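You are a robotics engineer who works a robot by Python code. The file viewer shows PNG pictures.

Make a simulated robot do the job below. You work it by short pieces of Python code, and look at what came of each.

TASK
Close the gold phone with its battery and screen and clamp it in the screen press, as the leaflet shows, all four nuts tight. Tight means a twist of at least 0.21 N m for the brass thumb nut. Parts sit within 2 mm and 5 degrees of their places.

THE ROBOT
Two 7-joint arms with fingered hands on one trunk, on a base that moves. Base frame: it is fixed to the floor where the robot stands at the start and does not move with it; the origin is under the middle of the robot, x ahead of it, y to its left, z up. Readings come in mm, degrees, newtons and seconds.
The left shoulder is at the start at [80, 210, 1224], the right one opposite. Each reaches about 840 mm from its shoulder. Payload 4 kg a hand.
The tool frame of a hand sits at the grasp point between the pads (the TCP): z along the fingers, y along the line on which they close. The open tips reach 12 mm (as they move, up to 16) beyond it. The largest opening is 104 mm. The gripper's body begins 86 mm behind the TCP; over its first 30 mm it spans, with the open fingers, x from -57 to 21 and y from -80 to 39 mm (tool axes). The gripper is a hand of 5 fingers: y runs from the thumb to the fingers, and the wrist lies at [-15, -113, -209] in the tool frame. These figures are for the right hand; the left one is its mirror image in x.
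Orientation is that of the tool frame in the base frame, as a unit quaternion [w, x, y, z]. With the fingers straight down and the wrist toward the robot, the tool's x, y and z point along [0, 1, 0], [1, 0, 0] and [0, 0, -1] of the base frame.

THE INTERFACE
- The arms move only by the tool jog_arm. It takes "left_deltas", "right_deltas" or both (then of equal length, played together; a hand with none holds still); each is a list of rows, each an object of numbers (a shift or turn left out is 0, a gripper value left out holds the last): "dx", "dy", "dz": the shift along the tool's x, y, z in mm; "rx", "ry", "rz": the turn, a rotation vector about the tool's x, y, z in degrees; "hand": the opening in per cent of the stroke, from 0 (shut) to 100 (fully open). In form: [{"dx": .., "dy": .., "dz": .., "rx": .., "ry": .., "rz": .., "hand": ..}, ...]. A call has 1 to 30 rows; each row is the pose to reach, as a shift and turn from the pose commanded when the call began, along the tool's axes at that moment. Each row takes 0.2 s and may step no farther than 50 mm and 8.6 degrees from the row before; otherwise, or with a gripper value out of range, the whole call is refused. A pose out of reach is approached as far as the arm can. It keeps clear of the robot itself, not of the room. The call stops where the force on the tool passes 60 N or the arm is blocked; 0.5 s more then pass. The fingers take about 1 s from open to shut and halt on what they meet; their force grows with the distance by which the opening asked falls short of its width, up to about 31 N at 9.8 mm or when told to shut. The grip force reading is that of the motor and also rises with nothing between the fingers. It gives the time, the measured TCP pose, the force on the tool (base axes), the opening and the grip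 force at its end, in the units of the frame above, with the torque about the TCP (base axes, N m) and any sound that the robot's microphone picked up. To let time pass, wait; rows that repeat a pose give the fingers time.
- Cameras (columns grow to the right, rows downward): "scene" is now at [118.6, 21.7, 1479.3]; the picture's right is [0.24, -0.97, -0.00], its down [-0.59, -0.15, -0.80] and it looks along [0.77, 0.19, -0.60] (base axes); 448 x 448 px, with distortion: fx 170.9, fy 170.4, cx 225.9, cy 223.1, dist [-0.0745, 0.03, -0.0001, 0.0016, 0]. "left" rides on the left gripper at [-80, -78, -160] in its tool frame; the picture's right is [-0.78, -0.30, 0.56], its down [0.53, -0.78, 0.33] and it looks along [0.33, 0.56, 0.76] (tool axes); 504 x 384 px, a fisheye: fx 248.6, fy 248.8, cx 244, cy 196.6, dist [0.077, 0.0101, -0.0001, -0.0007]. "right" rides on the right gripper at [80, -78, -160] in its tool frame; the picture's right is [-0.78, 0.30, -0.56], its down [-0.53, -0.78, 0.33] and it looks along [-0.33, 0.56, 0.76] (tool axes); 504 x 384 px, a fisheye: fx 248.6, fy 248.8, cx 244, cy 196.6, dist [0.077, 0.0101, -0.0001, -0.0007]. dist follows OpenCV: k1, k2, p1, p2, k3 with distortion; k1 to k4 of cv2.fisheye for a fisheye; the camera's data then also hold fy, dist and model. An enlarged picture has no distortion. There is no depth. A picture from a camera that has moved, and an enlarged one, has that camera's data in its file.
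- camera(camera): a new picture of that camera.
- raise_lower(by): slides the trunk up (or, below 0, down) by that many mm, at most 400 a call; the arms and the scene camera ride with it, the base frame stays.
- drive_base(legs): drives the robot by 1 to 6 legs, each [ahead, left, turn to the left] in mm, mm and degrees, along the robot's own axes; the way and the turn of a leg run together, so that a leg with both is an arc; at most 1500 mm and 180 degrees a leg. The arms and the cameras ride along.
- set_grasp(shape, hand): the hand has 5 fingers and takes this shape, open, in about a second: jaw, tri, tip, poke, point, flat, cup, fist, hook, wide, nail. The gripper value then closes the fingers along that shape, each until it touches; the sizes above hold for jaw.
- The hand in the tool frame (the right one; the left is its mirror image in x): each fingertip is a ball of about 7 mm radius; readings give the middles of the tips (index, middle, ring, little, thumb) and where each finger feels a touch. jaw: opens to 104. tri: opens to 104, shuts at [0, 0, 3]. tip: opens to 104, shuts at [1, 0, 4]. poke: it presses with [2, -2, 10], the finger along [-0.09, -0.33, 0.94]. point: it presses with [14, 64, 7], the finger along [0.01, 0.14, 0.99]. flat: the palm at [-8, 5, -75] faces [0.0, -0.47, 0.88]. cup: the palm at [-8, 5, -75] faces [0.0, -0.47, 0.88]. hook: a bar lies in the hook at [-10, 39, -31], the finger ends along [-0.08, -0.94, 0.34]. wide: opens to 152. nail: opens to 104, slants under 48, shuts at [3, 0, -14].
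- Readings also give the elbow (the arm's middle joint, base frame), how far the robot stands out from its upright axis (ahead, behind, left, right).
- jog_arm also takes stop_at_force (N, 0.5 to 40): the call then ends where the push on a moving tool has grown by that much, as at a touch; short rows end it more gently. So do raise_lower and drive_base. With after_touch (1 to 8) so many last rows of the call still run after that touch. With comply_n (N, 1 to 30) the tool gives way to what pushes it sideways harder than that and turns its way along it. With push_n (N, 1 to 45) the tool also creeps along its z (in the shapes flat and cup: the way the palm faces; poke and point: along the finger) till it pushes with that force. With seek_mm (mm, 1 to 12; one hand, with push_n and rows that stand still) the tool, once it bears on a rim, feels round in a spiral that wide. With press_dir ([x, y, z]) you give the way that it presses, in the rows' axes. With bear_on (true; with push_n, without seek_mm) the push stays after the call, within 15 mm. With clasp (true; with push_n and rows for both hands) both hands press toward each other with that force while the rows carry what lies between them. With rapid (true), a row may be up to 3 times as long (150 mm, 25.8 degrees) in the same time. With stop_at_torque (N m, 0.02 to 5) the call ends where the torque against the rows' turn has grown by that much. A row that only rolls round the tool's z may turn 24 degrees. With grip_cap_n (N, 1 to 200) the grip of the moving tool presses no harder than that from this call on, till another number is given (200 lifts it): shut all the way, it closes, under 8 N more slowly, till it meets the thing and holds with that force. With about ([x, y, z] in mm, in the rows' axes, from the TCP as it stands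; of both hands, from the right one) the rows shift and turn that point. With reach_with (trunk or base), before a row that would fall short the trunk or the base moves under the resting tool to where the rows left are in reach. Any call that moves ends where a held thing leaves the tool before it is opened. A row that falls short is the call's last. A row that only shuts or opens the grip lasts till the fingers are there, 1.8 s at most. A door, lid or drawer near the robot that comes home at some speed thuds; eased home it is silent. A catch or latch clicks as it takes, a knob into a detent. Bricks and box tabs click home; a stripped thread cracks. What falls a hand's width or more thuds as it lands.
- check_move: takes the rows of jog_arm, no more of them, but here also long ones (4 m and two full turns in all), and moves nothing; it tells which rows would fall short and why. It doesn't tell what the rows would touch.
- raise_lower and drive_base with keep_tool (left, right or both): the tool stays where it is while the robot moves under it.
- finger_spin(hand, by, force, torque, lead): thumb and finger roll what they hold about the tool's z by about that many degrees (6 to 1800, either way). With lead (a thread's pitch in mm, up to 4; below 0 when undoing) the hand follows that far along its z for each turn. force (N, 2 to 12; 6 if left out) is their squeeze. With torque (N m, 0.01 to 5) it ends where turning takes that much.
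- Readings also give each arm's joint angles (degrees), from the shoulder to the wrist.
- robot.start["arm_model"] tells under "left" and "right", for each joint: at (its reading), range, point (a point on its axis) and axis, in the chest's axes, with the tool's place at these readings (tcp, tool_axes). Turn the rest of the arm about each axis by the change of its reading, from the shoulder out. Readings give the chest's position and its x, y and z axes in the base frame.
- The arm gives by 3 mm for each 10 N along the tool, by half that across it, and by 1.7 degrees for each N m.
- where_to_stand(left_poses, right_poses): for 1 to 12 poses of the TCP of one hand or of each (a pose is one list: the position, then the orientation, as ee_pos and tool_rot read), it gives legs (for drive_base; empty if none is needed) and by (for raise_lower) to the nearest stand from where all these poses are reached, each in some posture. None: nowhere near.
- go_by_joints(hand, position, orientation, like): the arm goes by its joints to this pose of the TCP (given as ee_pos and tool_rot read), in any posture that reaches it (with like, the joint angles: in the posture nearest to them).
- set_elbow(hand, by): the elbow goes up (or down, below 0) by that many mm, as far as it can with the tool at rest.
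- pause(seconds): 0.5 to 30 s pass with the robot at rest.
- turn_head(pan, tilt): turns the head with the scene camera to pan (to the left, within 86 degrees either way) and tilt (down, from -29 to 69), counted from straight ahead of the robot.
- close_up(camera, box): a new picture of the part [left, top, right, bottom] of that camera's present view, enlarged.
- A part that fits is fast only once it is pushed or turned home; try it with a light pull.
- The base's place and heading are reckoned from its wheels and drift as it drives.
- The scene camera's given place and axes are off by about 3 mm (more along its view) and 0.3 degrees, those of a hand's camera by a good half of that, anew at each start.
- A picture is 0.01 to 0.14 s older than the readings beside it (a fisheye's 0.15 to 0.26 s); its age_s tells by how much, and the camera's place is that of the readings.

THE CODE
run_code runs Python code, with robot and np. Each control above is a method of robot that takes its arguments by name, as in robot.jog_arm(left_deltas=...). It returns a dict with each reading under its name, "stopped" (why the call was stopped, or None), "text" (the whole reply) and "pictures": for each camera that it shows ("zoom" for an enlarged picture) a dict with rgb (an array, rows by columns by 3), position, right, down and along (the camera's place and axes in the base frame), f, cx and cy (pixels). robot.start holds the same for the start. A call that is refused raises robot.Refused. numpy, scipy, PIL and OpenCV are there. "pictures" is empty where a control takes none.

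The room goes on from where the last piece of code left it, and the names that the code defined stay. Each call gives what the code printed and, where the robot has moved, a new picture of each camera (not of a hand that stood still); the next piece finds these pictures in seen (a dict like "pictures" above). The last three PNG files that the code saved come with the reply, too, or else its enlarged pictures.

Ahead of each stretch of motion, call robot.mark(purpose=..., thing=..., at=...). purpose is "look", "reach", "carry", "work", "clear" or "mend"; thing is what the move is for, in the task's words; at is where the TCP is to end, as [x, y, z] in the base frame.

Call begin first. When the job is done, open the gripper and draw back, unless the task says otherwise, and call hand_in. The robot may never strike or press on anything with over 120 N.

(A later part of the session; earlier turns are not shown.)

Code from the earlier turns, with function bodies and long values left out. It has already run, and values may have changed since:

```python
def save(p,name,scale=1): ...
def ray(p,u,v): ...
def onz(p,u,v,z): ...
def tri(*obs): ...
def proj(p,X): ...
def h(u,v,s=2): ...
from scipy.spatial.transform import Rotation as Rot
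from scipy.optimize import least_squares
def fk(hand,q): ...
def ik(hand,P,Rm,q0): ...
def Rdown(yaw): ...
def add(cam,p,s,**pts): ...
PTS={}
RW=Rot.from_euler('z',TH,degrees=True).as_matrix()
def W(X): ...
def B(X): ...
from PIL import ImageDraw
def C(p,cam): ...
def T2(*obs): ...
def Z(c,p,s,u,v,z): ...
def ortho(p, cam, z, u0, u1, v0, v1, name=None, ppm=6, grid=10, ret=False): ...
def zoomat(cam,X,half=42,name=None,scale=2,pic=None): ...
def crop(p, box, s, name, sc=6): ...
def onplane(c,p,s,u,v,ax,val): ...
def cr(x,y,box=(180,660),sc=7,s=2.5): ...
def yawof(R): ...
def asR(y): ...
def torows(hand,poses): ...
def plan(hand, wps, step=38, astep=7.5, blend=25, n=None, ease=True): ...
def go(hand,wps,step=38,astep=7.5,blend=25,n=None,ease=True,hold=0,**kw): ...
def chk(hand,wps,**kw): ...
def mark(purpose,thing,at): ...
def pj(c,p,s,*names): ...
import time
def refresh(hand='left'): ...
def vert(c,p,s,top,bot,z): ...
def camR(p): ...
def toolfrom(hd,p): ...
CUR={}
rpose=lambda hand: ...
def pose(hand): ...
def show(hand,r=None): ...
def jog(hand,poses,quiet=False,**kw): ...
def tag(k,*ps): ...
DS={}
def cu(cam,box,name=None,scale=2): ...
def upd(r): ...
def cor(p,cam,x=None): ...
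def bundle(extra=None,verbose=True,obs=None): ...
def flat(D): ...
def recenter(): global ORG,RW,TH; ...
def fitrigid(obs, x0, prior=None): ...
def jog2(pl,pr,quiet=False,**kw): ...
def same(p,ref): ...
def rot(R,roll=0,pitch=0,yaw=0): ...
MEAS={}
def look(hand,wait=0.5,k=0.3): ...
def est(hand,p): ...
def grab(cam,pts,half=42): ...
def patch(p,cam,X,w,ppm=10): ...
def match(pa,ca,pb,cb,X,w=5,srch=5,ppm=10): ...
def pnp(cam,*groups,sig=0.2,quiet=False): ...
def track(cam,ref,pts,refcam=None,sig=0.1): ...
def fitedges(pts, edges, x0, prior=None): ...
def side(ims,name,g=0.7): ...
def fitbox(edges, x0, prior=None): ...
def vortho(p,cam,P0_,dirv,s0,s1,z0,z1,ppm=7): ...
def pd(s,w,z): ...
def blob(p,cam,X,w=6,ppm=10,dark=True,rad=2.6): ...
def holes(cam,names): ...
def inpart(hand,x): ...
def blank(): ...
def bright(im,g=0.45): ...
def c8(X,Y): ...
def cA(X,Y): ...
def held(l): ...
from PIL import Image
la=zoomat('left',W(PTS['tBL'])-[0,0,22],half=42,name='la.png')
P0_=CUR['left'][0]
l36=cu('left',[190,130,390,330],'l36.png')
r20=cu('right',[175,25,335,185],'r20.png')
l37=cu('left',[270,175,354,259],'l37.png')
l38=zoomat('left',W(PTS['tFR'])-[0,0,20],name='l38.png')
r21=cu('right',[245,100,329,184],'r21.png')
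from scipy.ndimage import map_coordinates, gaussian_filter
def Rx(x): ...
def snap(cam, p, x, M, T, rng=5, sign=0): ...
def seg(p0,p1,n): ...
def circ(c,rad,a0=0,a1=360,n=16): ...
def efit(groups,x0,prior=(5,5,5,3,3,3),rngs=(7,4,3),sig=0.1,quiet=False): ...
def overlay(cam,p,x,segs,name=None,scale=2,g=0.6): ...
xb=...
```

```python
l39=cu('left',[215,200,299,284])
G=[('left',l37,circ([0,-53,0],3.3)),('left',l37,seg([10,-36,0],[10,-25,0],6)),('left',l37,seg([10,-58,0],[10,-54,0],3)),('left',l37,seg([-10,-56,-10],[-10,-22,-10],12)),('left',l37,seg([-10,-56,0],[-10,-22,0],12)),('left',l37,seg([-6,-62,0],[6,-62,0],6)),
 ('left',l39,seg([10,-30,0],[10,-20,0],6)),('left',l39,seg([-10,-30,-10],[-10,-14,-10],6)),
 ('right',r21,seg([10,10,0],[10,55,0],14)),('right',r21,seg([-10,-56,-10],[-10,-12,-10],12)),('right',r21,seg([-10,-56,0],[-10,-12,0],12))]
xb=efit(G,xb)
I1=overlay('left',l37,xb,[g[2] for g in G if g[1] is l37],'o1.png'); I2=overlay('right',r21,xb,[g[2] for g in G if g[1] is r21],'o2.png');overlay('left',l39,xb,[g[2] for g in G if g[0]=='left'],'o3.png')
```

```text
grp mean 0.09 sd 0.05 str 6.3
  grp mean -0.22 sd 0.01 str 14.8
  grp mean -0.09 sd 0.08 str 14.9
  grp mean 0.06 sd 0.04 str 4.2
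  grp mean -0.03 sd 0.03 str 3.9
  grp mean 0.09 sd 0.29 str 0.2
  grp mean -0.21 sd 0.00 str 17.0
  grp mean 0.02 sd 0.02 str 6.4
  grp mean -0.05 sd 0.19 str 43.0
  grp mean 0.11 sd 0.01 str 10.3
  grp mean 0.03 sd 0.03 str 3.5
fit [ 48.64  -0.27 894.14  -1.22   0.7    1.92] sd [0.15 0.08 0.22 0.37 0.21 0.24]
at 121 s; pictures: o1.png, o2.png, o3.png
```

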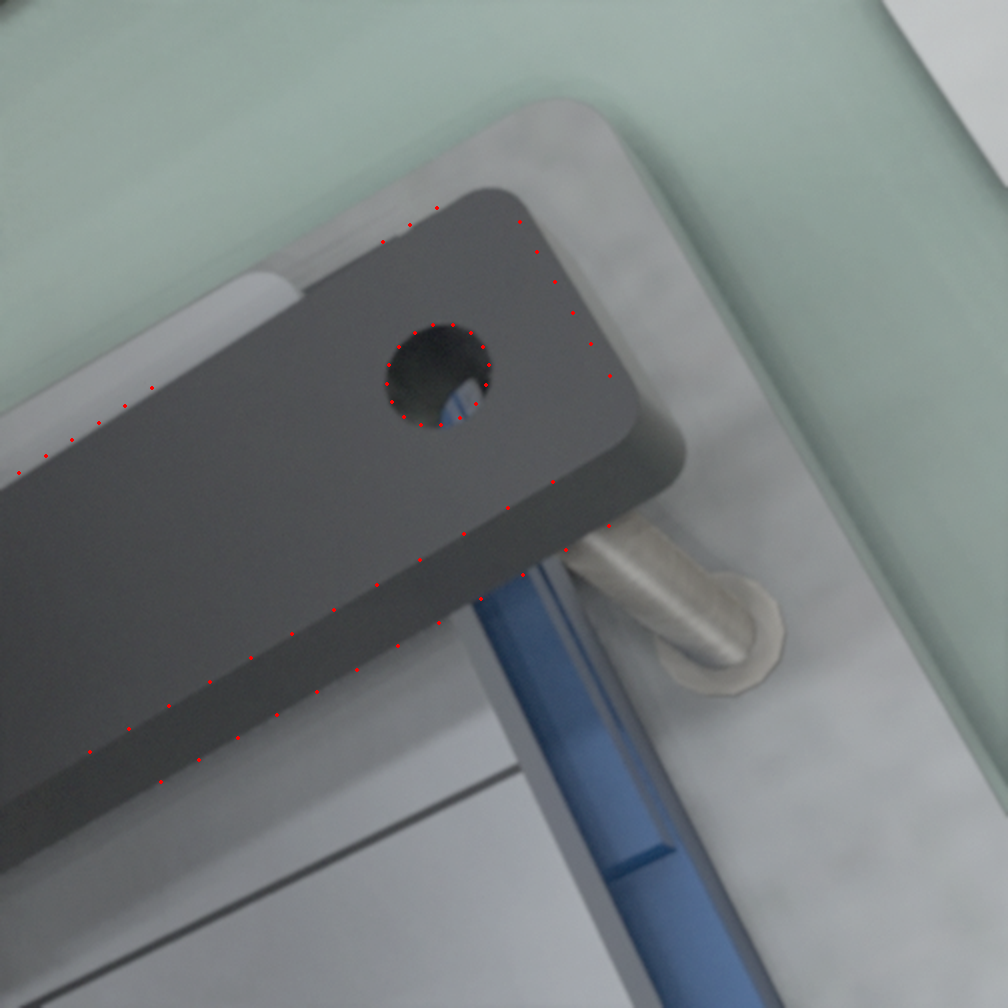

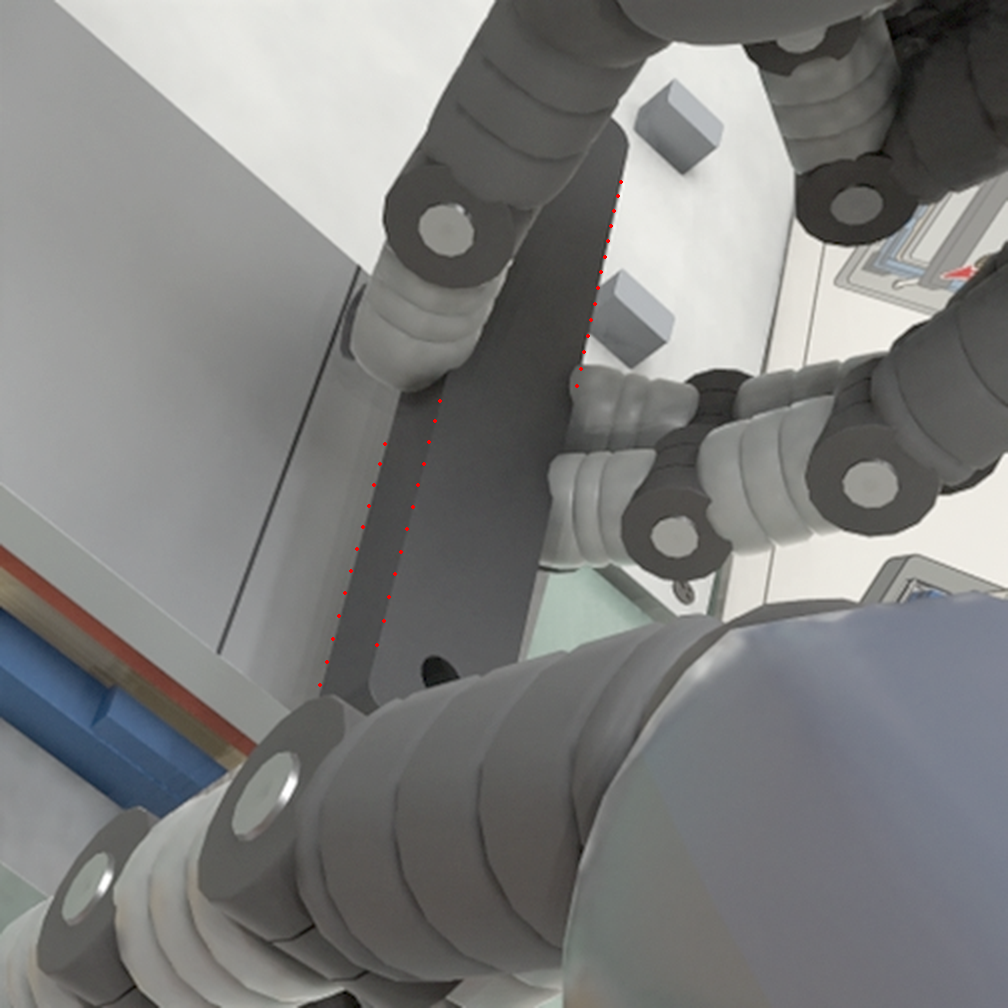

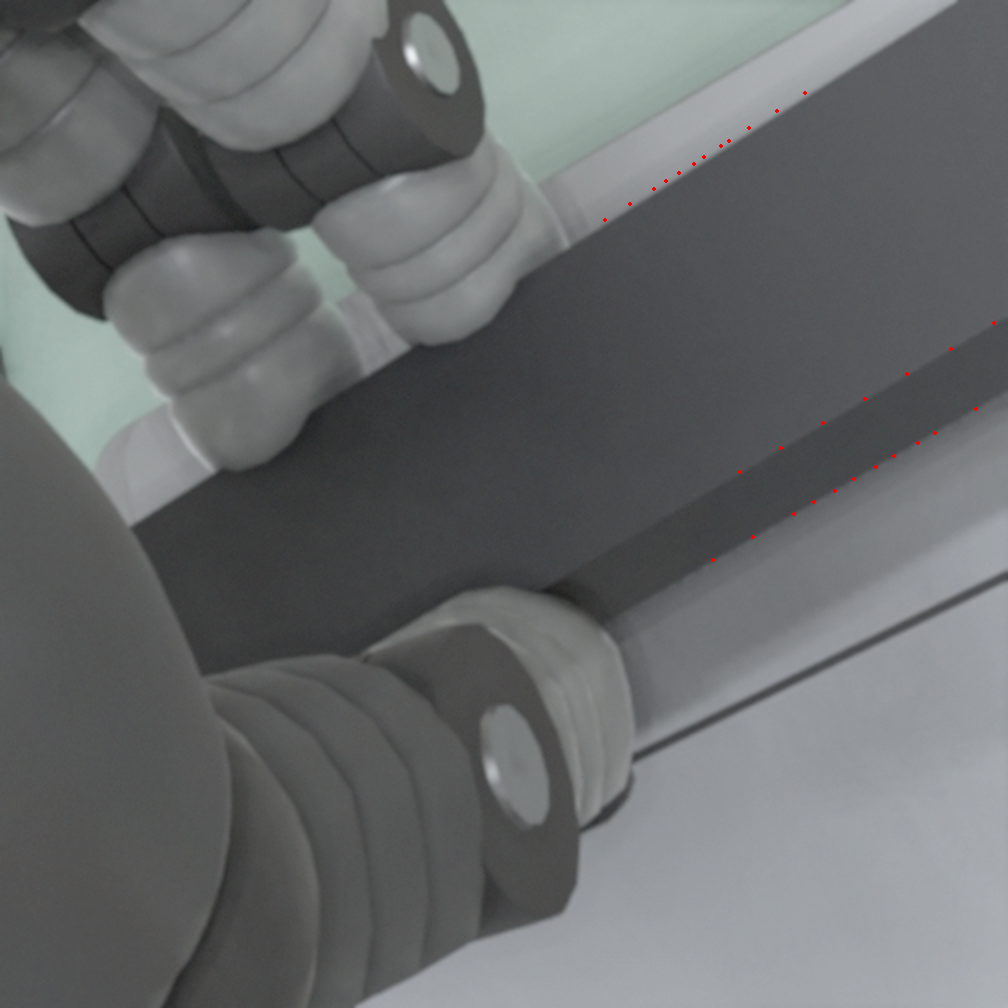

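```python
r22=cu('right',[268,143,296,171]); r23=cu('right',[283,98,311,126])
def sq(p,cam,x,segs): return overlay(cam,p,x,segs,scale=max(1,504//p['rgb'].shape[0]),g=0.5)
G=[('left',l37,circ([0,-53,0],3.3)),('left',l37,seg([9.9,-36,0],[9.9,-25,0],6)),('left',l37,seg([-9.9,-56,-10],[-9.9,-22,-10],12)),('left',l37,seg([-9.9,-56,0],[-9.9,-22,0],12)),('left',l37,seg([-6,-63,0],[6,-63,0],6)),
 ('left',l39,seg([9.9,-30,0],[9.9,-20,0],6)),('left',l39,seg([9.9,15,0],[9.9,19,0],4)),('left',l39,seg([-9.9,-30,-10],[-9.9,-14,-10],6)),
 ('right',r21,seg([9.9,18,0],[9.9,55,0],14)),('right',r21,seg([-9.9,-56,-10],[-9.9,-12,-10],12)),('right',r21,seg([-9.9,-56,0],[-9.9,-12,0],12)),
 ('right',r21,circ([0,-53,0],3.3,40,190,8)),('right',r21,circ([6.9,60,0],3,20,90,6))]
xb=efit(G,xb,rngs=(5,3,3))
print(r22['rgb'].shape)
sg=[g[2] for g in G if g[0]=='right']
side([sq(r22,'right',xb,sg),sq(r23,'right',xb,sg)],'o1.png',1)
```

```text
grp mean 0.10 sd 0.03 str 6.4
  grp mean -0.05 sd 0.01 str 14.8
  grp mean -0.02 sd 0.01 str 4.2
  grp mean -0.09 sd 0.01 str 3.9
  grp mean -0.05 sd 0.01 str 11.1
  grp mean -0.04 sd 0.00 str 16.9
  grp mean -0.10 sd 0.00 str 20.1
  grp mean -0.02 sd 0.01 str 6.4
  grp mean 0.03 sd 0.01 str 49.3
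  grp mean 0.12 sd 0.01 str 10.3
  grp mean 0.06 sd 0.02 str 3.6
  grp mean -0.08 sd 0.04 str 13.2
  grp mean -0.02 sd 0.01 str 55.1
fit [ 48.4   -0.12 894.39   0.02   0.69   2.6 ] sd [0.04 0.04 0.06 0.05 0.2  0.04]
(504, 504, 3)
at 121 s; pictures: o1.png
```

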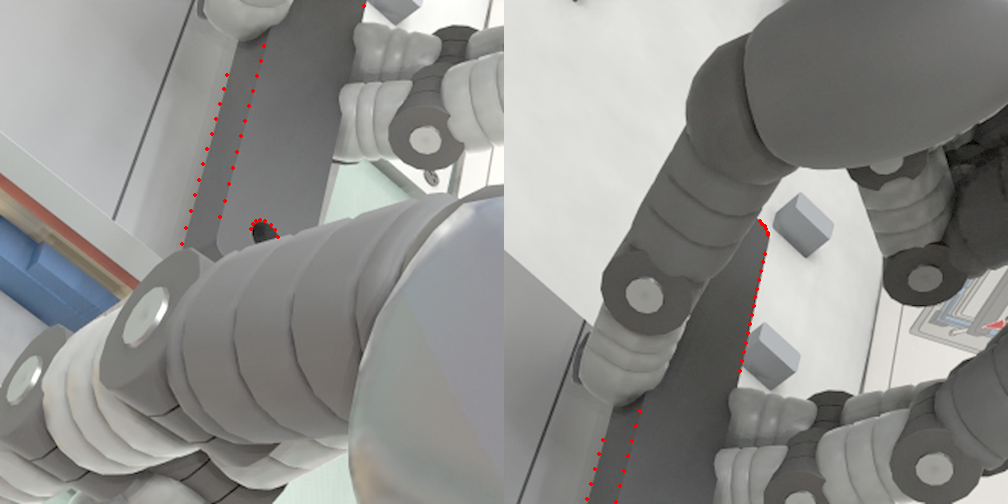

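```python
def movepart(hand,x,xt,tilt=False):
    # hand pose that brings the part from pose x to xt (position, yaw)
    P,R=MEAS[hand]
    dR=Rx(xt)@Rx(x).T if tilt else Rot.from_euler('z',xt[5]-x[5],degrees=True).as_matrix()
    return np.array(xt[:3])+dR@(P-x[:3]), dR@R
QL={n:W(PTS[n]) for n in ('RBL','LBR','n1','sp1','tFR','bFR','bBR')}
refL=grab('left',QL)
CUR['left']=MEAS['left']
Pt,Rt=movepart('left',xb,np.array([48.15,0,891.2,0,0,0]))
print(Pt,yawof(Rt))
inh=(MEAS['left'][1].T@(xb[:3]-MEAS['left'][0]),MEAS['left'][1].T@Rx(xb))
r=go('left',[(Pt,Rt,None)],n=2,ease=False,hold=1)
time.sleep(.4)
track('left',refL,QL)
def partnow(hand,inh):
    P,R=MEAS[hand]; return np.r_[P+R@inh[0],Rot.from_matrix(R@inh[1]).as_euler('xyz',degrees=True)]
xb2=partnow('left',inh); print('pred',xb2)
l37b=cu('left',[270,175,354,259]); l39b=cu('left',[215,200,299,284]); r21b=cu('right',[245,100,329,184]); same(r21b,r21b)
DS[('right',r21b['shot'])]=DS[('right',r21['shot'])]; print('right cam moved',r21b['position']-r21['position'])
blank()
```

```text
[ 48.48   0.83 889.77] -0.35060931173722576
left read [ 48.78   1.66 890.7 ] yaw -0.12 [0.07 0.32] gap 13.6 grip 14.8 F [-0.54  0.02  0.7 ] T [-0.04 -0.02  0.  ] t 122.0
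   left_fingertips: [[-9.7, 13.5, 4.3], [8.6, 12.6, 4.1], [24.6, -3.7, -65.9], [37.6, -4.8, -71.1], [-0.8, -16.3, 3.3]]
   left_touch: [[-9.6, 8.5, 4.4], [7.7, 7.8, 3.8], -, -, [-1.5, -10.6, 3.4]]
[('RBL', 1.0), ('LBR', 0.44), ('n1', 1.0), ('sp1', 1.0), ('tFR', 0.98), ('bFR', 0.99), ('bBR', 0.94)]
left pnp [ 1.68 -0.17 -1.48 -0.02  0.03 -0.  ] res [0.01 0.04 0.14 0.06 0.14 0.09]
left est [ 47.86   0.17 889.59] yaw -0.12 aim [ 48.48   0.83 889.77]
pred [ 47.53  -0.66 891.02   0.14   0.79   0.23]
right cam moved [ 0.1 -0.1 -0.1]
at 122 s; pictures: scene, z.png
```

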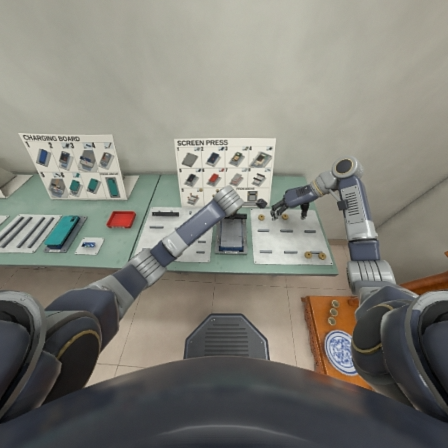

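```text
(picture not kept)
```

```python
def regroup(G,m): return [(c,m[id(p)],mt) for c,p,mt in G]
G2=regroup(G,{id(l37):l37b,id(l39):l39b,id(r21):r21b})
xb2=efit(G2,xb2,rngs=(5,3,3))
```

```text
grp mean 0.13 sd 0.04 str 8.1
  grp mean -0.01 sd 0.01 str 15.6
  grp mean -0.05 sd 0.03 str 5.4
  grp mean -0.13 sd 0.01 str 4.2
  grp mean -0.03 sd 0.02 str 10.8
  grp mean -0.01 sd 0.00 str 16.6
  grp mean -0.07 sd 0.00 str 18.1
  grp mean -0.06 sd 0.02 str 5.3
  grp mean 0.02 sd 0.02 str 56.8
  grp mean 0.11 sd 0.02 str 5.1
  grp mean 0.12 sd 0.11 str 2.4
  grp mean -0.08 sd 0.06 str 15.5
  grp mean -0.01 sd 0.02 str 67.7
fit [ 47.58  -0.58 890.53  -0.14   0.52  -0.81] sd [0.04 0.04 0.06 0.05 0.24 0.04]
at 122 s; pictures: none, as the robot has not moved
```

```python
def barnow(x,quiet=True):
    a1=cu('left',[270,175,354,259]); a2=cu('left',[215,200,299,284]); a3=cu('right',[245,100,329,184])
    DS[('right',a3['shot'])]=DS[('right',r21['shot'])]
    x=efit(regroup(G,{id(l37):a1,id(l39):a2,id(r21):a3}),x,rngs=(6,3,3),quiet=quiet); print('bar',x); return x
track('left',refL,QL)
xb3=barnow(xb2)
blank()
```

```text
[('RBL', 1.0), ('LBR', 0.43), ('n1', 1.0), ('sp1', 1.0), ('tFR', 0.98), ('bFR', 0.99), ('bBR', 0.94)]
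left pnp [ 1.68 -0.19 -1.53 -0.02  0.02 -0.01] res [0.03 0.07 0.12 0.07 0.14 0.11]
left est [ 47.86   0.17 889.66] yaw -0.11 aim [ 48.48   0.83 889.77]
bar [ 47.6   -0.57 890.52  -0.15   0.35  -0.79]
at 122 s; pictures: z.png
```

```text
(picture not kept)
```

```python
CUR['left']=MEAS['left']
Pt,Rt=movepart('left',xb3,np.array([48.1,0,890.2,0,0,-0.1]))
r=go('left',[(Pt,Rt,None)],n=1,ease=False,hold=1)
time.sleep(.4)
track('left',refL,QL)
xb4=barnow(np.array([48.1,0,890.2,0,0.4,-0.1]))
blank()
```

```text
left read [ 50.54   2.4  890.7 ] yaw 0.29 [0.29 0.19] gap 13.6 grip 15.3 F [ 0.05 -0.13 -0.9 ] T [ 0.   -0.02  0.01] t 122.7
   left_fingertips: [[-9.7, 13.5, 4.3], [8.6, 12.6, 4.1], [24.6, -3.7, -65.9], [37.6, -4.8, -71.1], [-0.8, -16.3, 3.3]]
   left_touch: [[-9.2, 9.3, 3.9], [7.9, 8.8, 4.4], -, -, [-1.2, -11.0, 3.3]]
[('RBL', 1.0), ('LBR', 0.48), ('n1', 1.0), ('sp1', 1.0), ('tFR', 0.96), ('bFR', 0.98), ('bBR', 0.96)]
left pnp [ 0.71 -0.03 -1.1  -0.02 -0.01 -0.05] res [0.08 0.04 0.13 0.06 0.06 0.2 ]
left est [ 49.33   1.3  890.27] yaw 0.35 aim [ 48.36   0.74 889.35]
bar [ 48.49  -0.12 891.74  -0.58   2.17  -0.52]
at 123 s; pictures: scene, z.png
```

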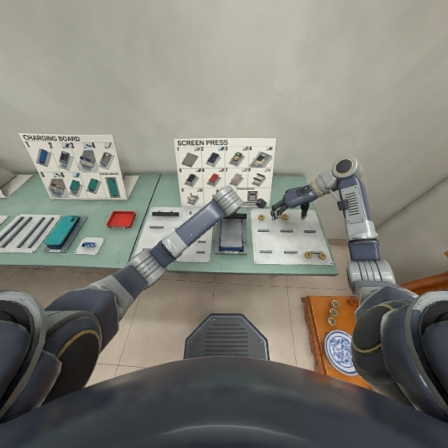

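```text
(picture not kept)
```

```python
xb4=barnow(np.array([49.07,0.56,891.1,0,0.4,-0.33]),quiet=False)
l40=cu('left',[270,175,354,259]); overlay('left',l40,xb4,[g[2] for g in G if g[1] is l37]+[circ((np.array([48.05,-53,879.4])-xb4[:3])@Rx(xb4),2.05)],'o1.png')
```

```text
grp mean 0.11 sd 0.12 str 6.7
  grp mean 0.06 sd 0.01 str 15.3
  grp mean -0.01 sd 0.05 str 4.3
  grp mean 0.03 sd 0.03 str 4.1
  grp mean 0.01 sd 0.01 str 10.1
  grp mean 0.08 sd 0.01 str 15.3
  grp mean 0.18 sd 0.00 str 16.5
  grp mean 0.03 sd 0.01 str 4.8
  grp mean -0.04 sd 0.02 str 50.0
  grp mean -0.06 sd 0.02 str 4.8
  grp mean -0.01 sd 0.05 str 2.7
  grp mean 0.02 sd 0.06 str 15.3
  grp mean 0.00 sd 0.03 str 61.8
fit [ 48.86   0.59 891.03  -0.66  -0.62  -0.26] sd [0.04 0.04 0.06 0.05 0.18 0.04]
bar [ 48.86   0.59 891.03  -0.66  -0.62  -0.26]
at 123 s; pictures: o1.png
```

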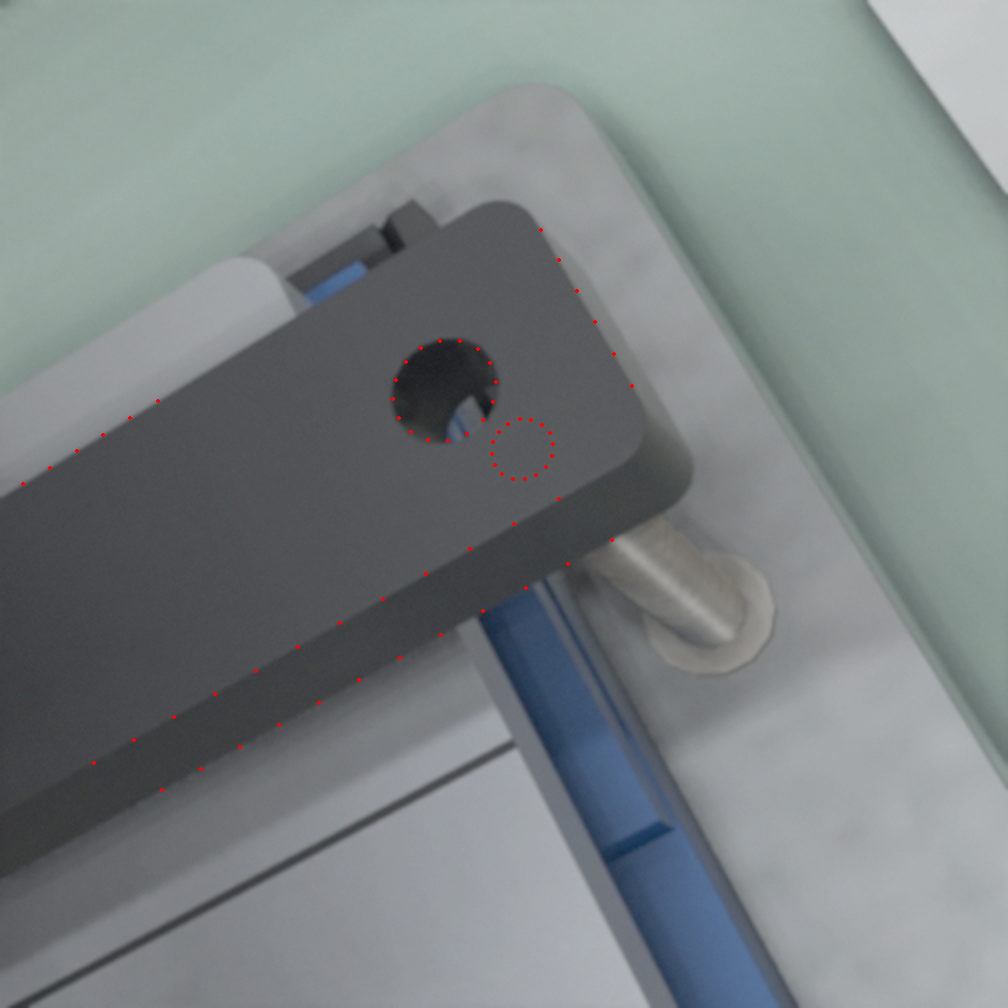

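```python
CUR['left']=MEAS['left']; P,R=MEAS['left']
R2=rot(R,yaw=0.15)
ps=[(P+[-0.55,-0.4,-dz],R2,None) for dz in (0.8,2,3.5,5.5,8,11,13,14.5,15.7)]
r=jog('left',held(ps),stop_at_force=4)
time.sleep(.4)
track('left',refL,QL)
l41=cu('left',[215,165,355,305],'l41.png')
```

```text
left read [ 48.59   0.76 875.4 ] yaw 0.70 [0.29 0.19] gap 13.6 grip 15.4 F [-0.36 -1.04 -0.5 ] T [-0.01  0.01 -0.02] t 124.8
   left_fingertips: [[-9.7, 13.5, 4.3], [8.6, 12.6, 4.1], [24.6, -3.7, -65.9], [37.6, -4.8, -71.1], [-0.8, -16.3, 3.3]]
   left_touch: [[-8.2, 9.3, 3.8], [8.3, 9.3, 4.3], -, -, [-0.6, -11.9, 3.2]]
[('RBL', 1.0), ('LBR', 0.47), ('n1', 1.0), ('sp1', 0.99), ('tFR', 0.99), ('bFR', 0.98), ('bBR', 0.59)]
left pnp [ 1.36 -0.26 -2.13  0.04  0.08  0.05] res [0.03 0.06 0.11 0.06 0.08]
left est [ 47.77   0.55 874.75] yaw 0.70 aim [ 48.78   0.9  874.57]
at 125 s; pictures: scene, left, l41.png
```

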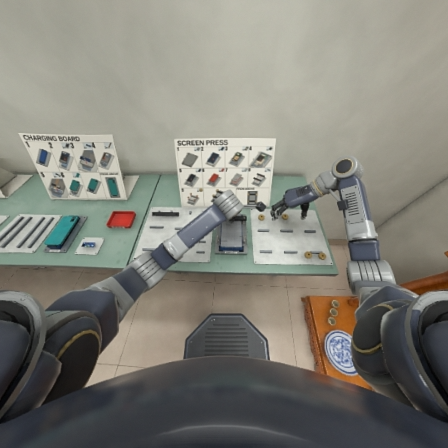

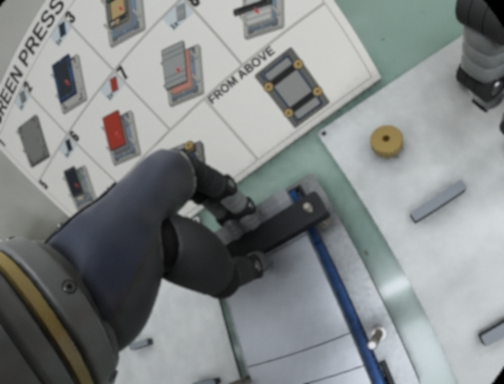

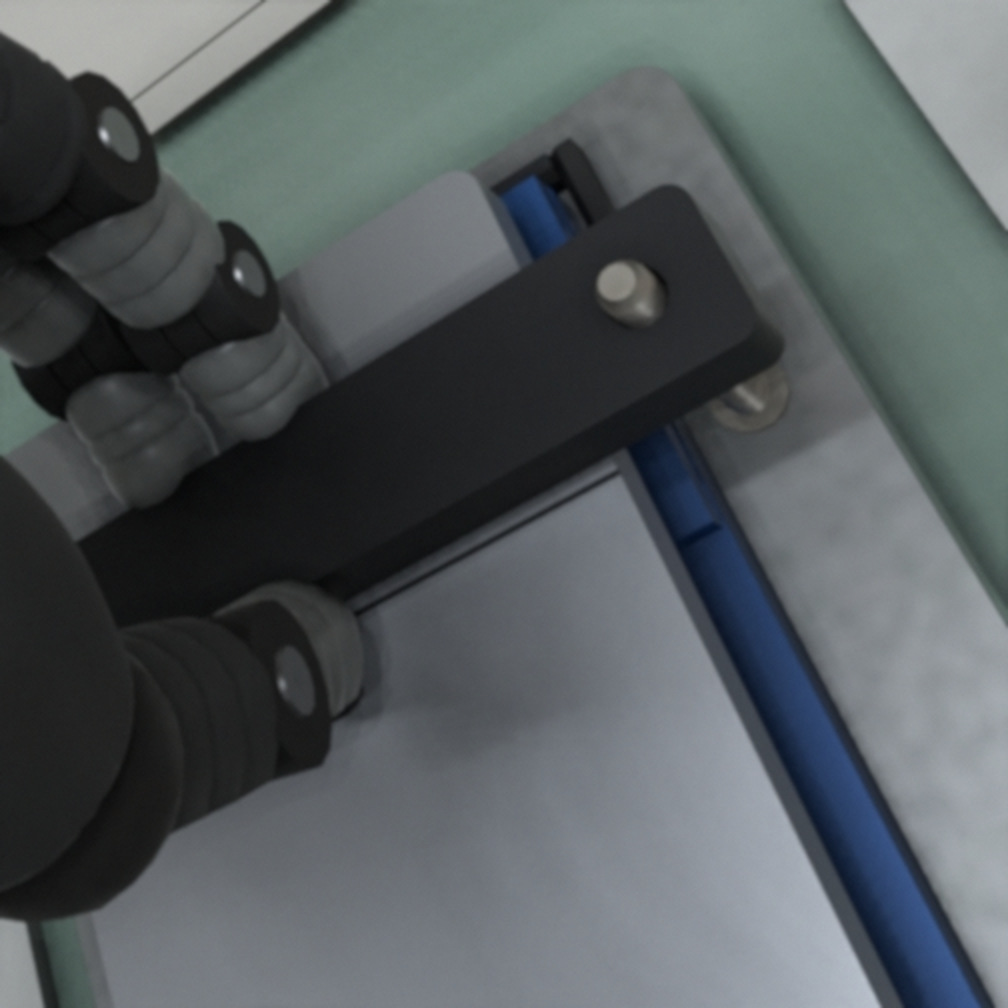

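```python
for uv in [(672,262),(612,372),(690,240),(660,300),(628,355),(598,405)]: print(Z('right',r20,2,*uv,833.5))
CUR['left']=MEAS['left']; P,R=MEAS['left']
mark('clear','first black bar',[48,5,900])
r=jog('left',[(P,R,22),(P,R,30)])
mark('reach','second black bar',[88,310,864])
r=go('left',[(P+[0,0,24],R,34),([56,90,904],Rdown(0),38),([86,300,895],Rdown(0),40),([88,310,864],Rdown(0),40)],step=42,blend=25,hold=1)
p=look('left')
l42=cu('left',[190,150,370,330],'l42.png')
r24=cu('right',[225,90,329,194],'r24.png')
```

```text
[ 17.07 331.1  833.5 ]
[ 12.42 225.56 833.5 ]
[ 20.74 359.74 833.5 ]
[ 18.89 297.61 833.5 ]
[ 15.65 244.23 833.5 ]
[ 12.66 200.11 833.5 ]
left read [ 48.63   0.85 875.3 ] yaw 0.70 [0.29 0.19] gap 35.0 grip 9.3 F [0.4  0.15 1.8 ] T [-0.02  0.01  0.01] t 126.5
   left_mean force: [0.25, 0.09, 0.8]
   left_fingertips: [[-8.7, 24.8, 4.4], [7.6, 23.2, 4.2], [24.8, -7.0, -56.0], [37.6, -8.0, -62.0], [0.2, -27.6, 3.1]]
   left_touch: [[-14.0, 25.8, 11.9], -, -, -, [-4.5, -31.6, 12.2]]
left read [ 91.55 309.71 862.6 ] yaw -0.22 [0.19 0.12] gap 41.7 grip 0.1 F [ 0.54 -0.02  0.1 ] T [ 0.    0.   -0.01] t 129.7
   left_fingertips: [[-9.1, 28.9, 3.6], [8.7, 28.3, 3.6], [25.6, -6.9, -55.4], [36.1, -7.8, -61.8], [-0.7, -28.7, 3.0]]
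left cam [ 93.29 310.58 863.05] yaw -0.21 [0.16 0.17] minus aim [ 5.29  0.58 -0.95]
at 130 s; pictures: scene, left, l42.png, r24.png
```

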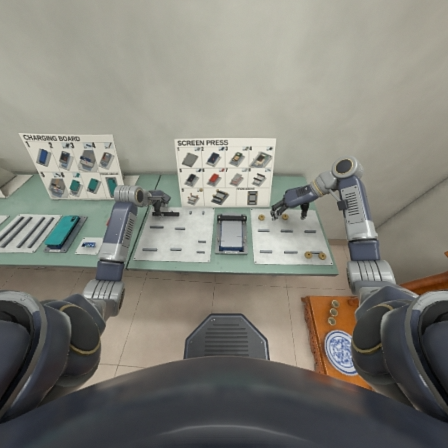

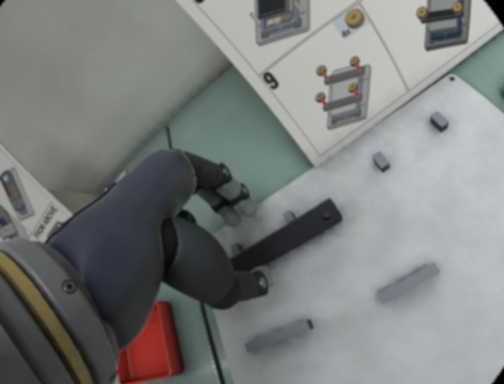

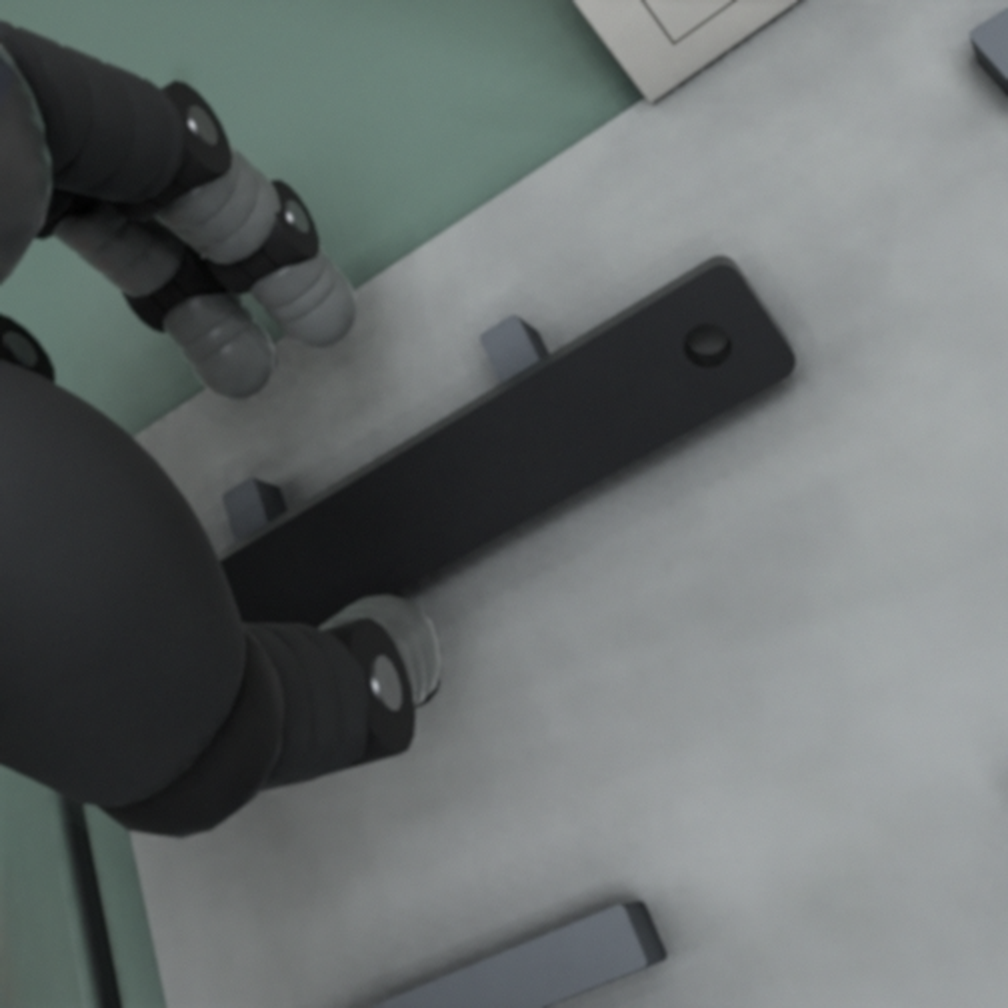

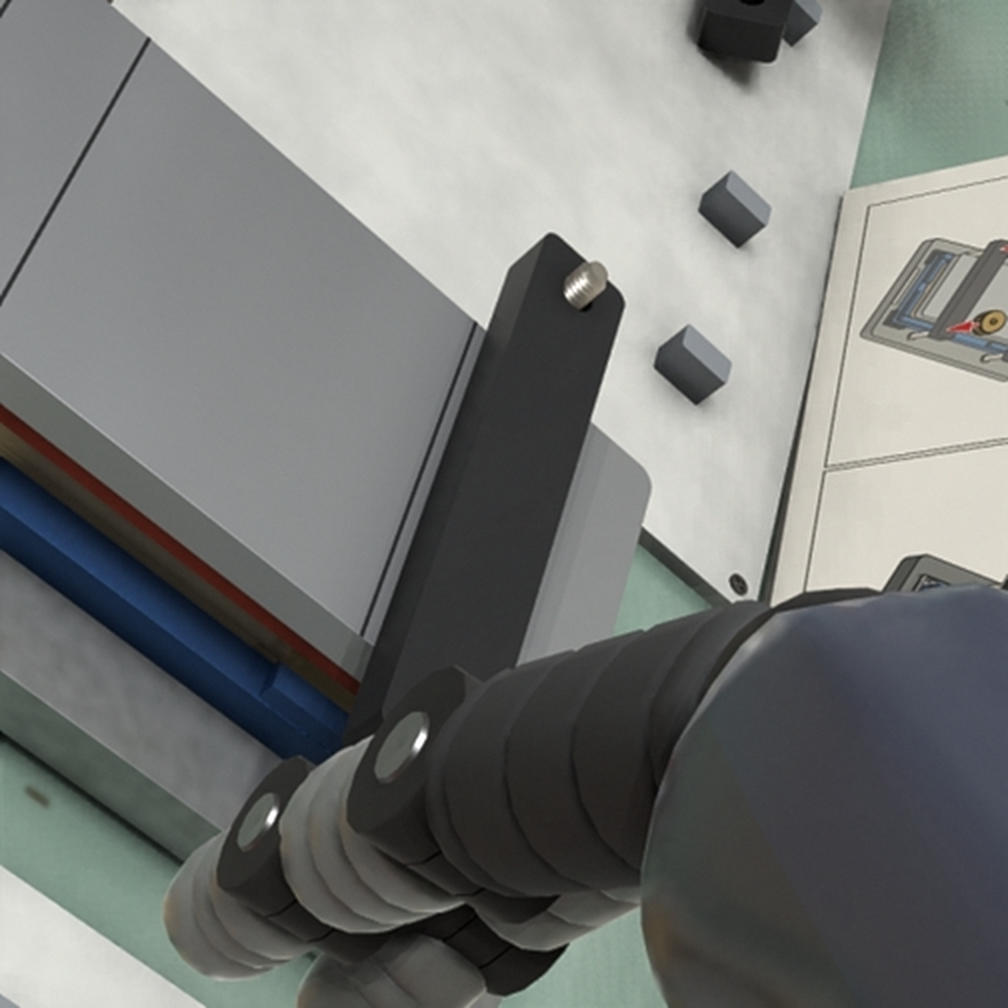

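```python
gs=holes('left',['LBR'])
pnp('left',(l42,2,{(88.1,251.4,839.4):(708,344)}),*gs)
est('left',l42)
for uv in [(481,336),(517,315),(502,380),(541,358),(223,494),(252,477),(236,535),(271,518)]: print(Z('left',l42,2,*uv,833.6))
for uv in [(540,334),(285,490)]: print('foot',Z('left',l42,2,*uv,825.5))
DS[('right',r24['shot'])]=DS[('right',r21['shot'])]
print('line now',Z('right',r24,2,475,322,864.6),Z('right',r24,2,363,638,864.6))
print('line before',Z('right',r21,2,360,267,864.6),Z('right',r21,2,219,653,864.6))
print('tBL',T2(('right',r24,2,596,270),('left',la,2,447,396)))
blank()
```

```text
LBR 91 left pnp [ 1.06  1.7  -0.89 -0.01  0.03  0.04] res [0.04 0.12]
left est [ 91.1  310.34 862.5 ] yaw -0.25 aim [ 88. 310. 864.]
[112.76 284.92 833.6 ]
[112.54 277.42 833.6 ]
[103.41 284.88 833.6 ]
[103.17 277.02 833.6 ]
[113.16 345.07 833.6 ]
[112.98 337.8  833.6 ]
[104.33 344.92 833.6 ]
[103.6  336.58 833.6 ]
foot [111.13 277.2  825.5 ]
foot [111.03 336.25 825.5 ]
line now [ 35.92  40.31 864.6 ] [ 36.37 -41.09 864.6 ]
line before [ 36.42  40.64 864.6 ] [ 36.24 -40.47 864.6 ]
tBL (array([ 47.85,  53.19, 879.87]), [0.29, 0.29])
at 130 s; pictures: z.png
```

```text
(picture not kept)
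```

```python
CUR['left']=MEAS['left']
mark('reach','second black bar',[87,307,841.5])
r=go('left',[([87.5,307,846],Rdown(0),40),([86,307,841.5],Rdown(0),40)],step=14,blend=4,stop_at_force=6)
if not r['stopped']:
    mark('work','second black bar, drawn flat off its rests',[69,307,841])
    r=jog('left',held([(np.array([u,307,z]),Rdown(0),40) for u,z in [(82,841.5),(78,841.5),(74,841.2),(70.5,841),(69,841)]]),stop_at_force=8)
p=look('left')
l43=cu('left',[190,150,370,330],'l43.png')
```

```text
left read [ 85.16 307.21 842.9 ] yaw 0.13 [-0.03 -0.16] gap 41.7 grip 0.0 F [-0.26 -1.31 -0.3 ] T [0.03 0.02 0.02] t 131.0
   left_fingertips: [[-9.1, 28.9, 3.6], [8.7, 28.3, 3.6], [25.6, -6.9, -55.4], [36.1, -7.8, -61.8], [-0.7, -28.7, 3.0]]
left read [ 71.1 308.6 843.2] yaw 0.13 [ 0.12 -0.19] gap 41.8 grip 0.1 F [ 1.04 -1.34 -0.4 ] T [-0.04 -0.02  0.01] t 132.4
   left_fingertips: [[-9.1, 28.9, 3.6], [8.7, 28.3, 3.6], [25.6, -6.9, -55.4], [36.1, -7.8, -61.8], [-0.7, -28.7, 3.0]]
left cam [ 69.69 307.61 843.03] yaw 0.08 [ 0.05 -0.17] minus aim [0.69 0.61 2.03]
at 132 s; pictures: scene, left, l43.png
```

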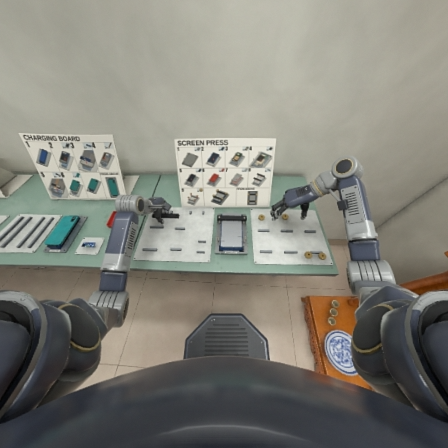

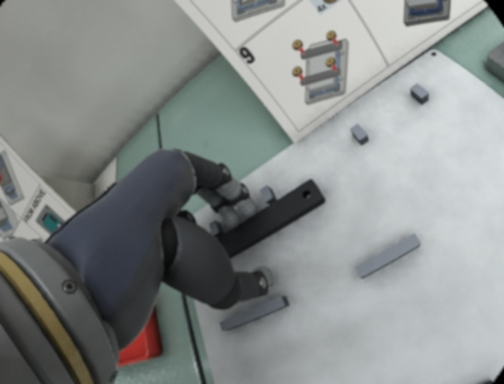

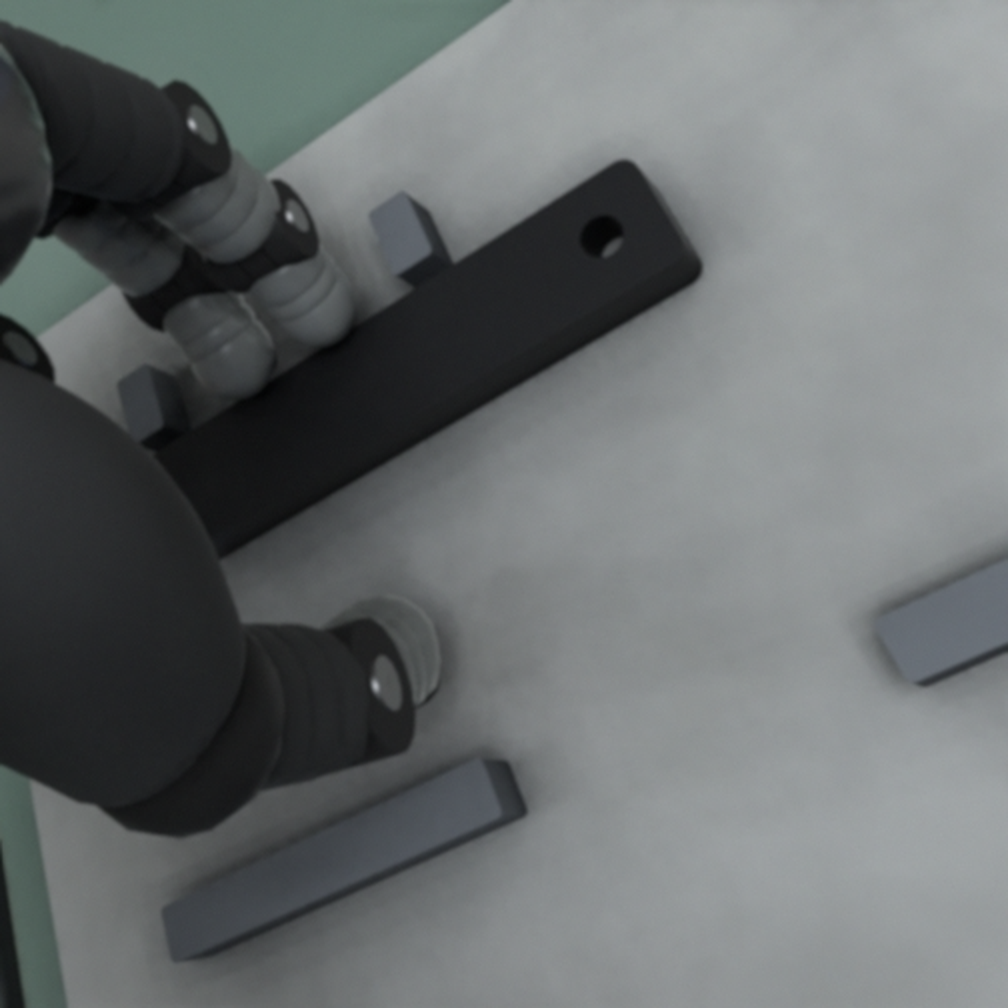

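```python
gs=holes('left',['LBR'])
pnp('left',(l43,2,{(112.76,284.92,833.6):(369,213),(112.54,277.42,833.6):(404,191),(113.16,345.07,833.6):(118,382),(112.98,337.8,833.6):(148,364)}),*gs)
est('left',l43)
hR=Z('left',l43,2,602,236,835.5); print(hR)
x0=np.r_[hR+[0,53,0],0,0,0]
Gt=[('left',l43,circ([0,-53,0],3.35)),('left',l43,seg([9.9,-57,0],[9.9,-32,0],10)),('left',l43,seg([9.9,18,0],[9.9,24,0],3)),('left',l43,seg([-9.9,-57,-10],[-9.9,25,-10],20))]
xc=efit(Gt,x0,prior=(5,5,.05,.02,.02,3))
overlay('left',l43,xc,[g[2] for g in Gt],'o1.png')
```

```text
LBR 91 left pnp [ 0.65 -0.05 -0.2  -0.    0.    0.  ] res [0.23 0.2  0.08 0.35 0.07]
left est [ 69.42 307.   842.83] yaw 0.08 aim [ 69. 307. 841.]
[ 83.81 251.62 835.5 ]
  grp mean -0.15 sd 0.28 str 7.9
  grp mean -0.07 sd 0.01 str 24.5
  grp mean -0.11 sd 0.01 str 5.9
  grp mean 0.07 sd 0.05 str 18.6
fit [ 84.17 304.74 835.46   0.    -0.    -0.23] sd [0.05 0.06 0.07 0.02 0.02 0.05]
at 132 s; pictures: o1.png
```

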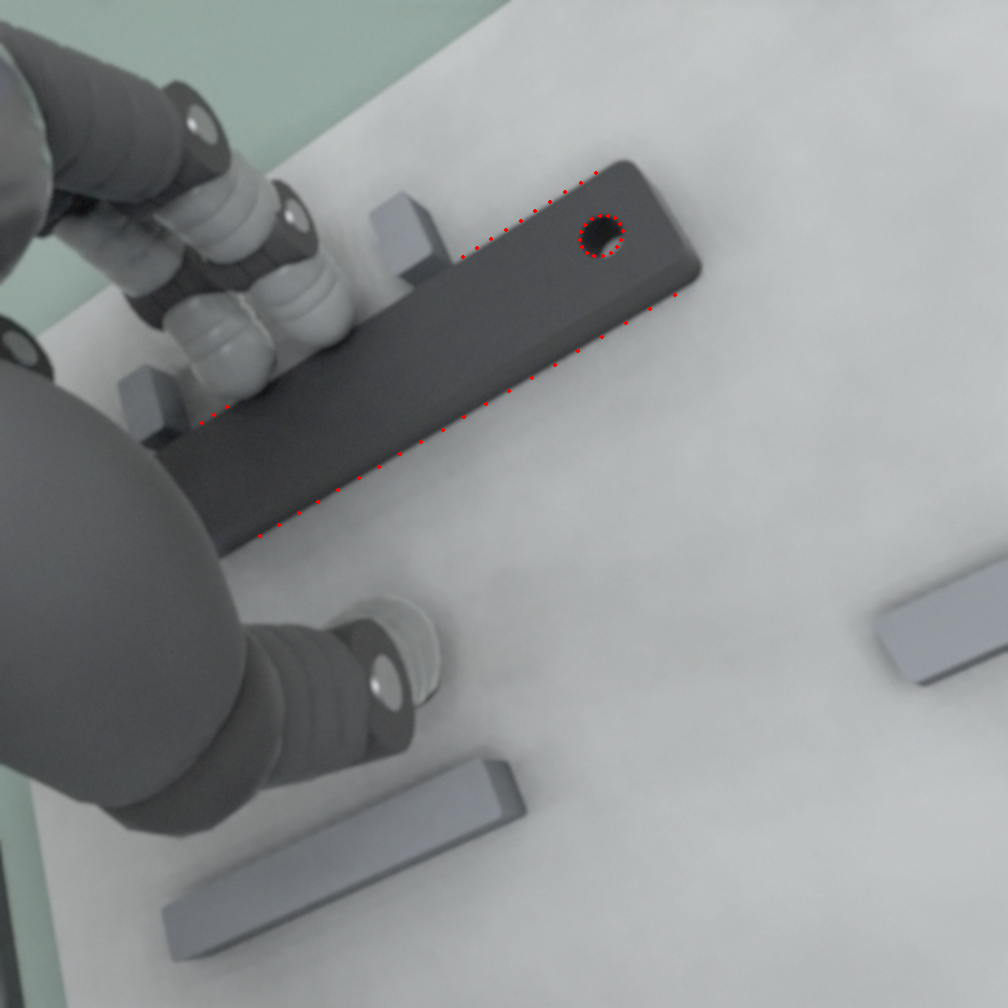

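```python
CUR['left']=MEAS['left']
QT={'LBR':W(PTS['LBR']),'k1':np.array([112.6,281,833.6]),'k2':np.array([106,193,833.6]),'k3':np.array([106,131,833.6]),'k4':np.array([13,245,833.6])}
refT=grab('left',QT)
mark('reach','second black bar',[85,305.5,835.3])
r=jog('left',held([(np.array([u,v,z]),Rdown(-0.1),g) for u,v,z,g in [(73,306.7,842.8,40),(78,306.2,841.5,37),(83,305.7,839,33),(85,305.5,837,30),(85,305.5,835.3,28)]]),stop_at_force=3)
time.sleep(.4)
track('left',refT,QT)
blank()
```

```text
left read [ 84.25 305.42 836.2 ] yaw 0.03 [ 0.12 -0.19] gap 28.5 grip 0.1 F [0.07 0.41 1.3 ] T [0.01 0.04 0.01] t 134.5
   left_fingertips: [[-9.5, 20.5, 4.1], [9.1, 21.4, 3.4], [25.6, -6.9, -55.4], [36.1, -7.8, -61.8], [-0.3, -21.9, 3.4]]
   left_touch: [-, -, -, -, [-3.6, -26.2, 12.3]]
[('LBR', 1.0), ('k1', 0.99), ('k2', 1.0), ('k3', 1.0), ('k4', 0.94)]
left pnp [ 1.37 -0.11 -1.87  0.01  0.02  0.03] res [0.03 0.29 0.22 0.05 0.12]
left est [ 82.24 305.21 835.96] yaw 0.09 aim [ 85.  305.5 835.3]
at 135 s; pictures: scene, left, z.png
```

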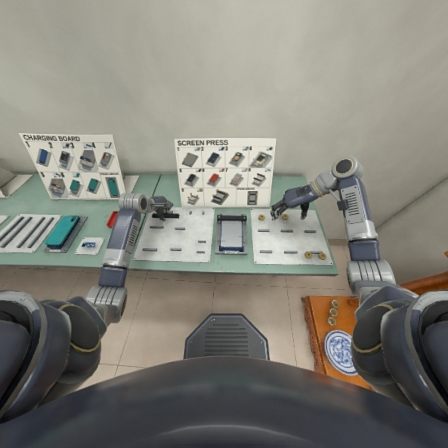

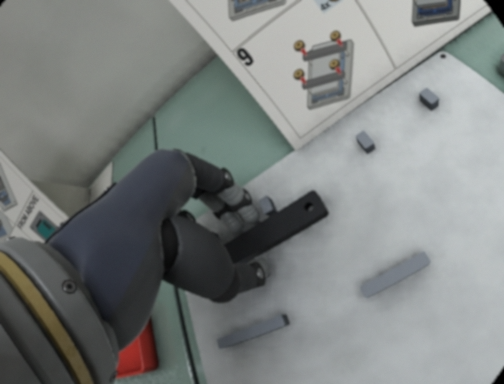

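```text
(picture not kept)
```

```python
CUR['left']=MEAS['left']; P,R=MEAS['left']
r=jog('left',[(P+[1.2,0,0],R,0)]*3,grip_cap_n=15)
time.sleep(.3)
track('left',refT,QT)
l44=cu('left',[210,160,350,300],'l44.png')
```

```text
left read [ 85.18 306.76 836.5 ] yaw 0.03 [-0.03 -0.16] gap 14.3 grip 15.0 F [-1.11 -0.27  2.3 ] T [-0.02  0.11  0.02] t 135.6
   left_mean force: [-0.22, -0.44, 2.44]
   left_fingertips: [[-8.7, 12.8, 4.0], [9.0, 13.7, 4.4], [24.7, -7.1, -55.8], [36.9, -7.1, -62.7], [-0.5, -18.2, 2.7]]
   left_touch: [[-9.0, 8.0, 3.8], [8.8, 7.7, 3.6], -, -, [-1.7, -15.0, 5.8]]
[('LBR', 1.0), ('k1', 0.99), ('k2', 1.0), ('k3', 1.0), ('k4', 0.94)]
left pnp [-0.05 -0.24 -1.34 -0.01 -0.01 -0.05] res [0.07 0.13 0.14 0.08 0.28]
left est [ 83.36 305.88 836.52] yaw 0.09 aim [ 83.44 305.21 835.96]
at 136 s; pictures: scene, left, l44.png
```

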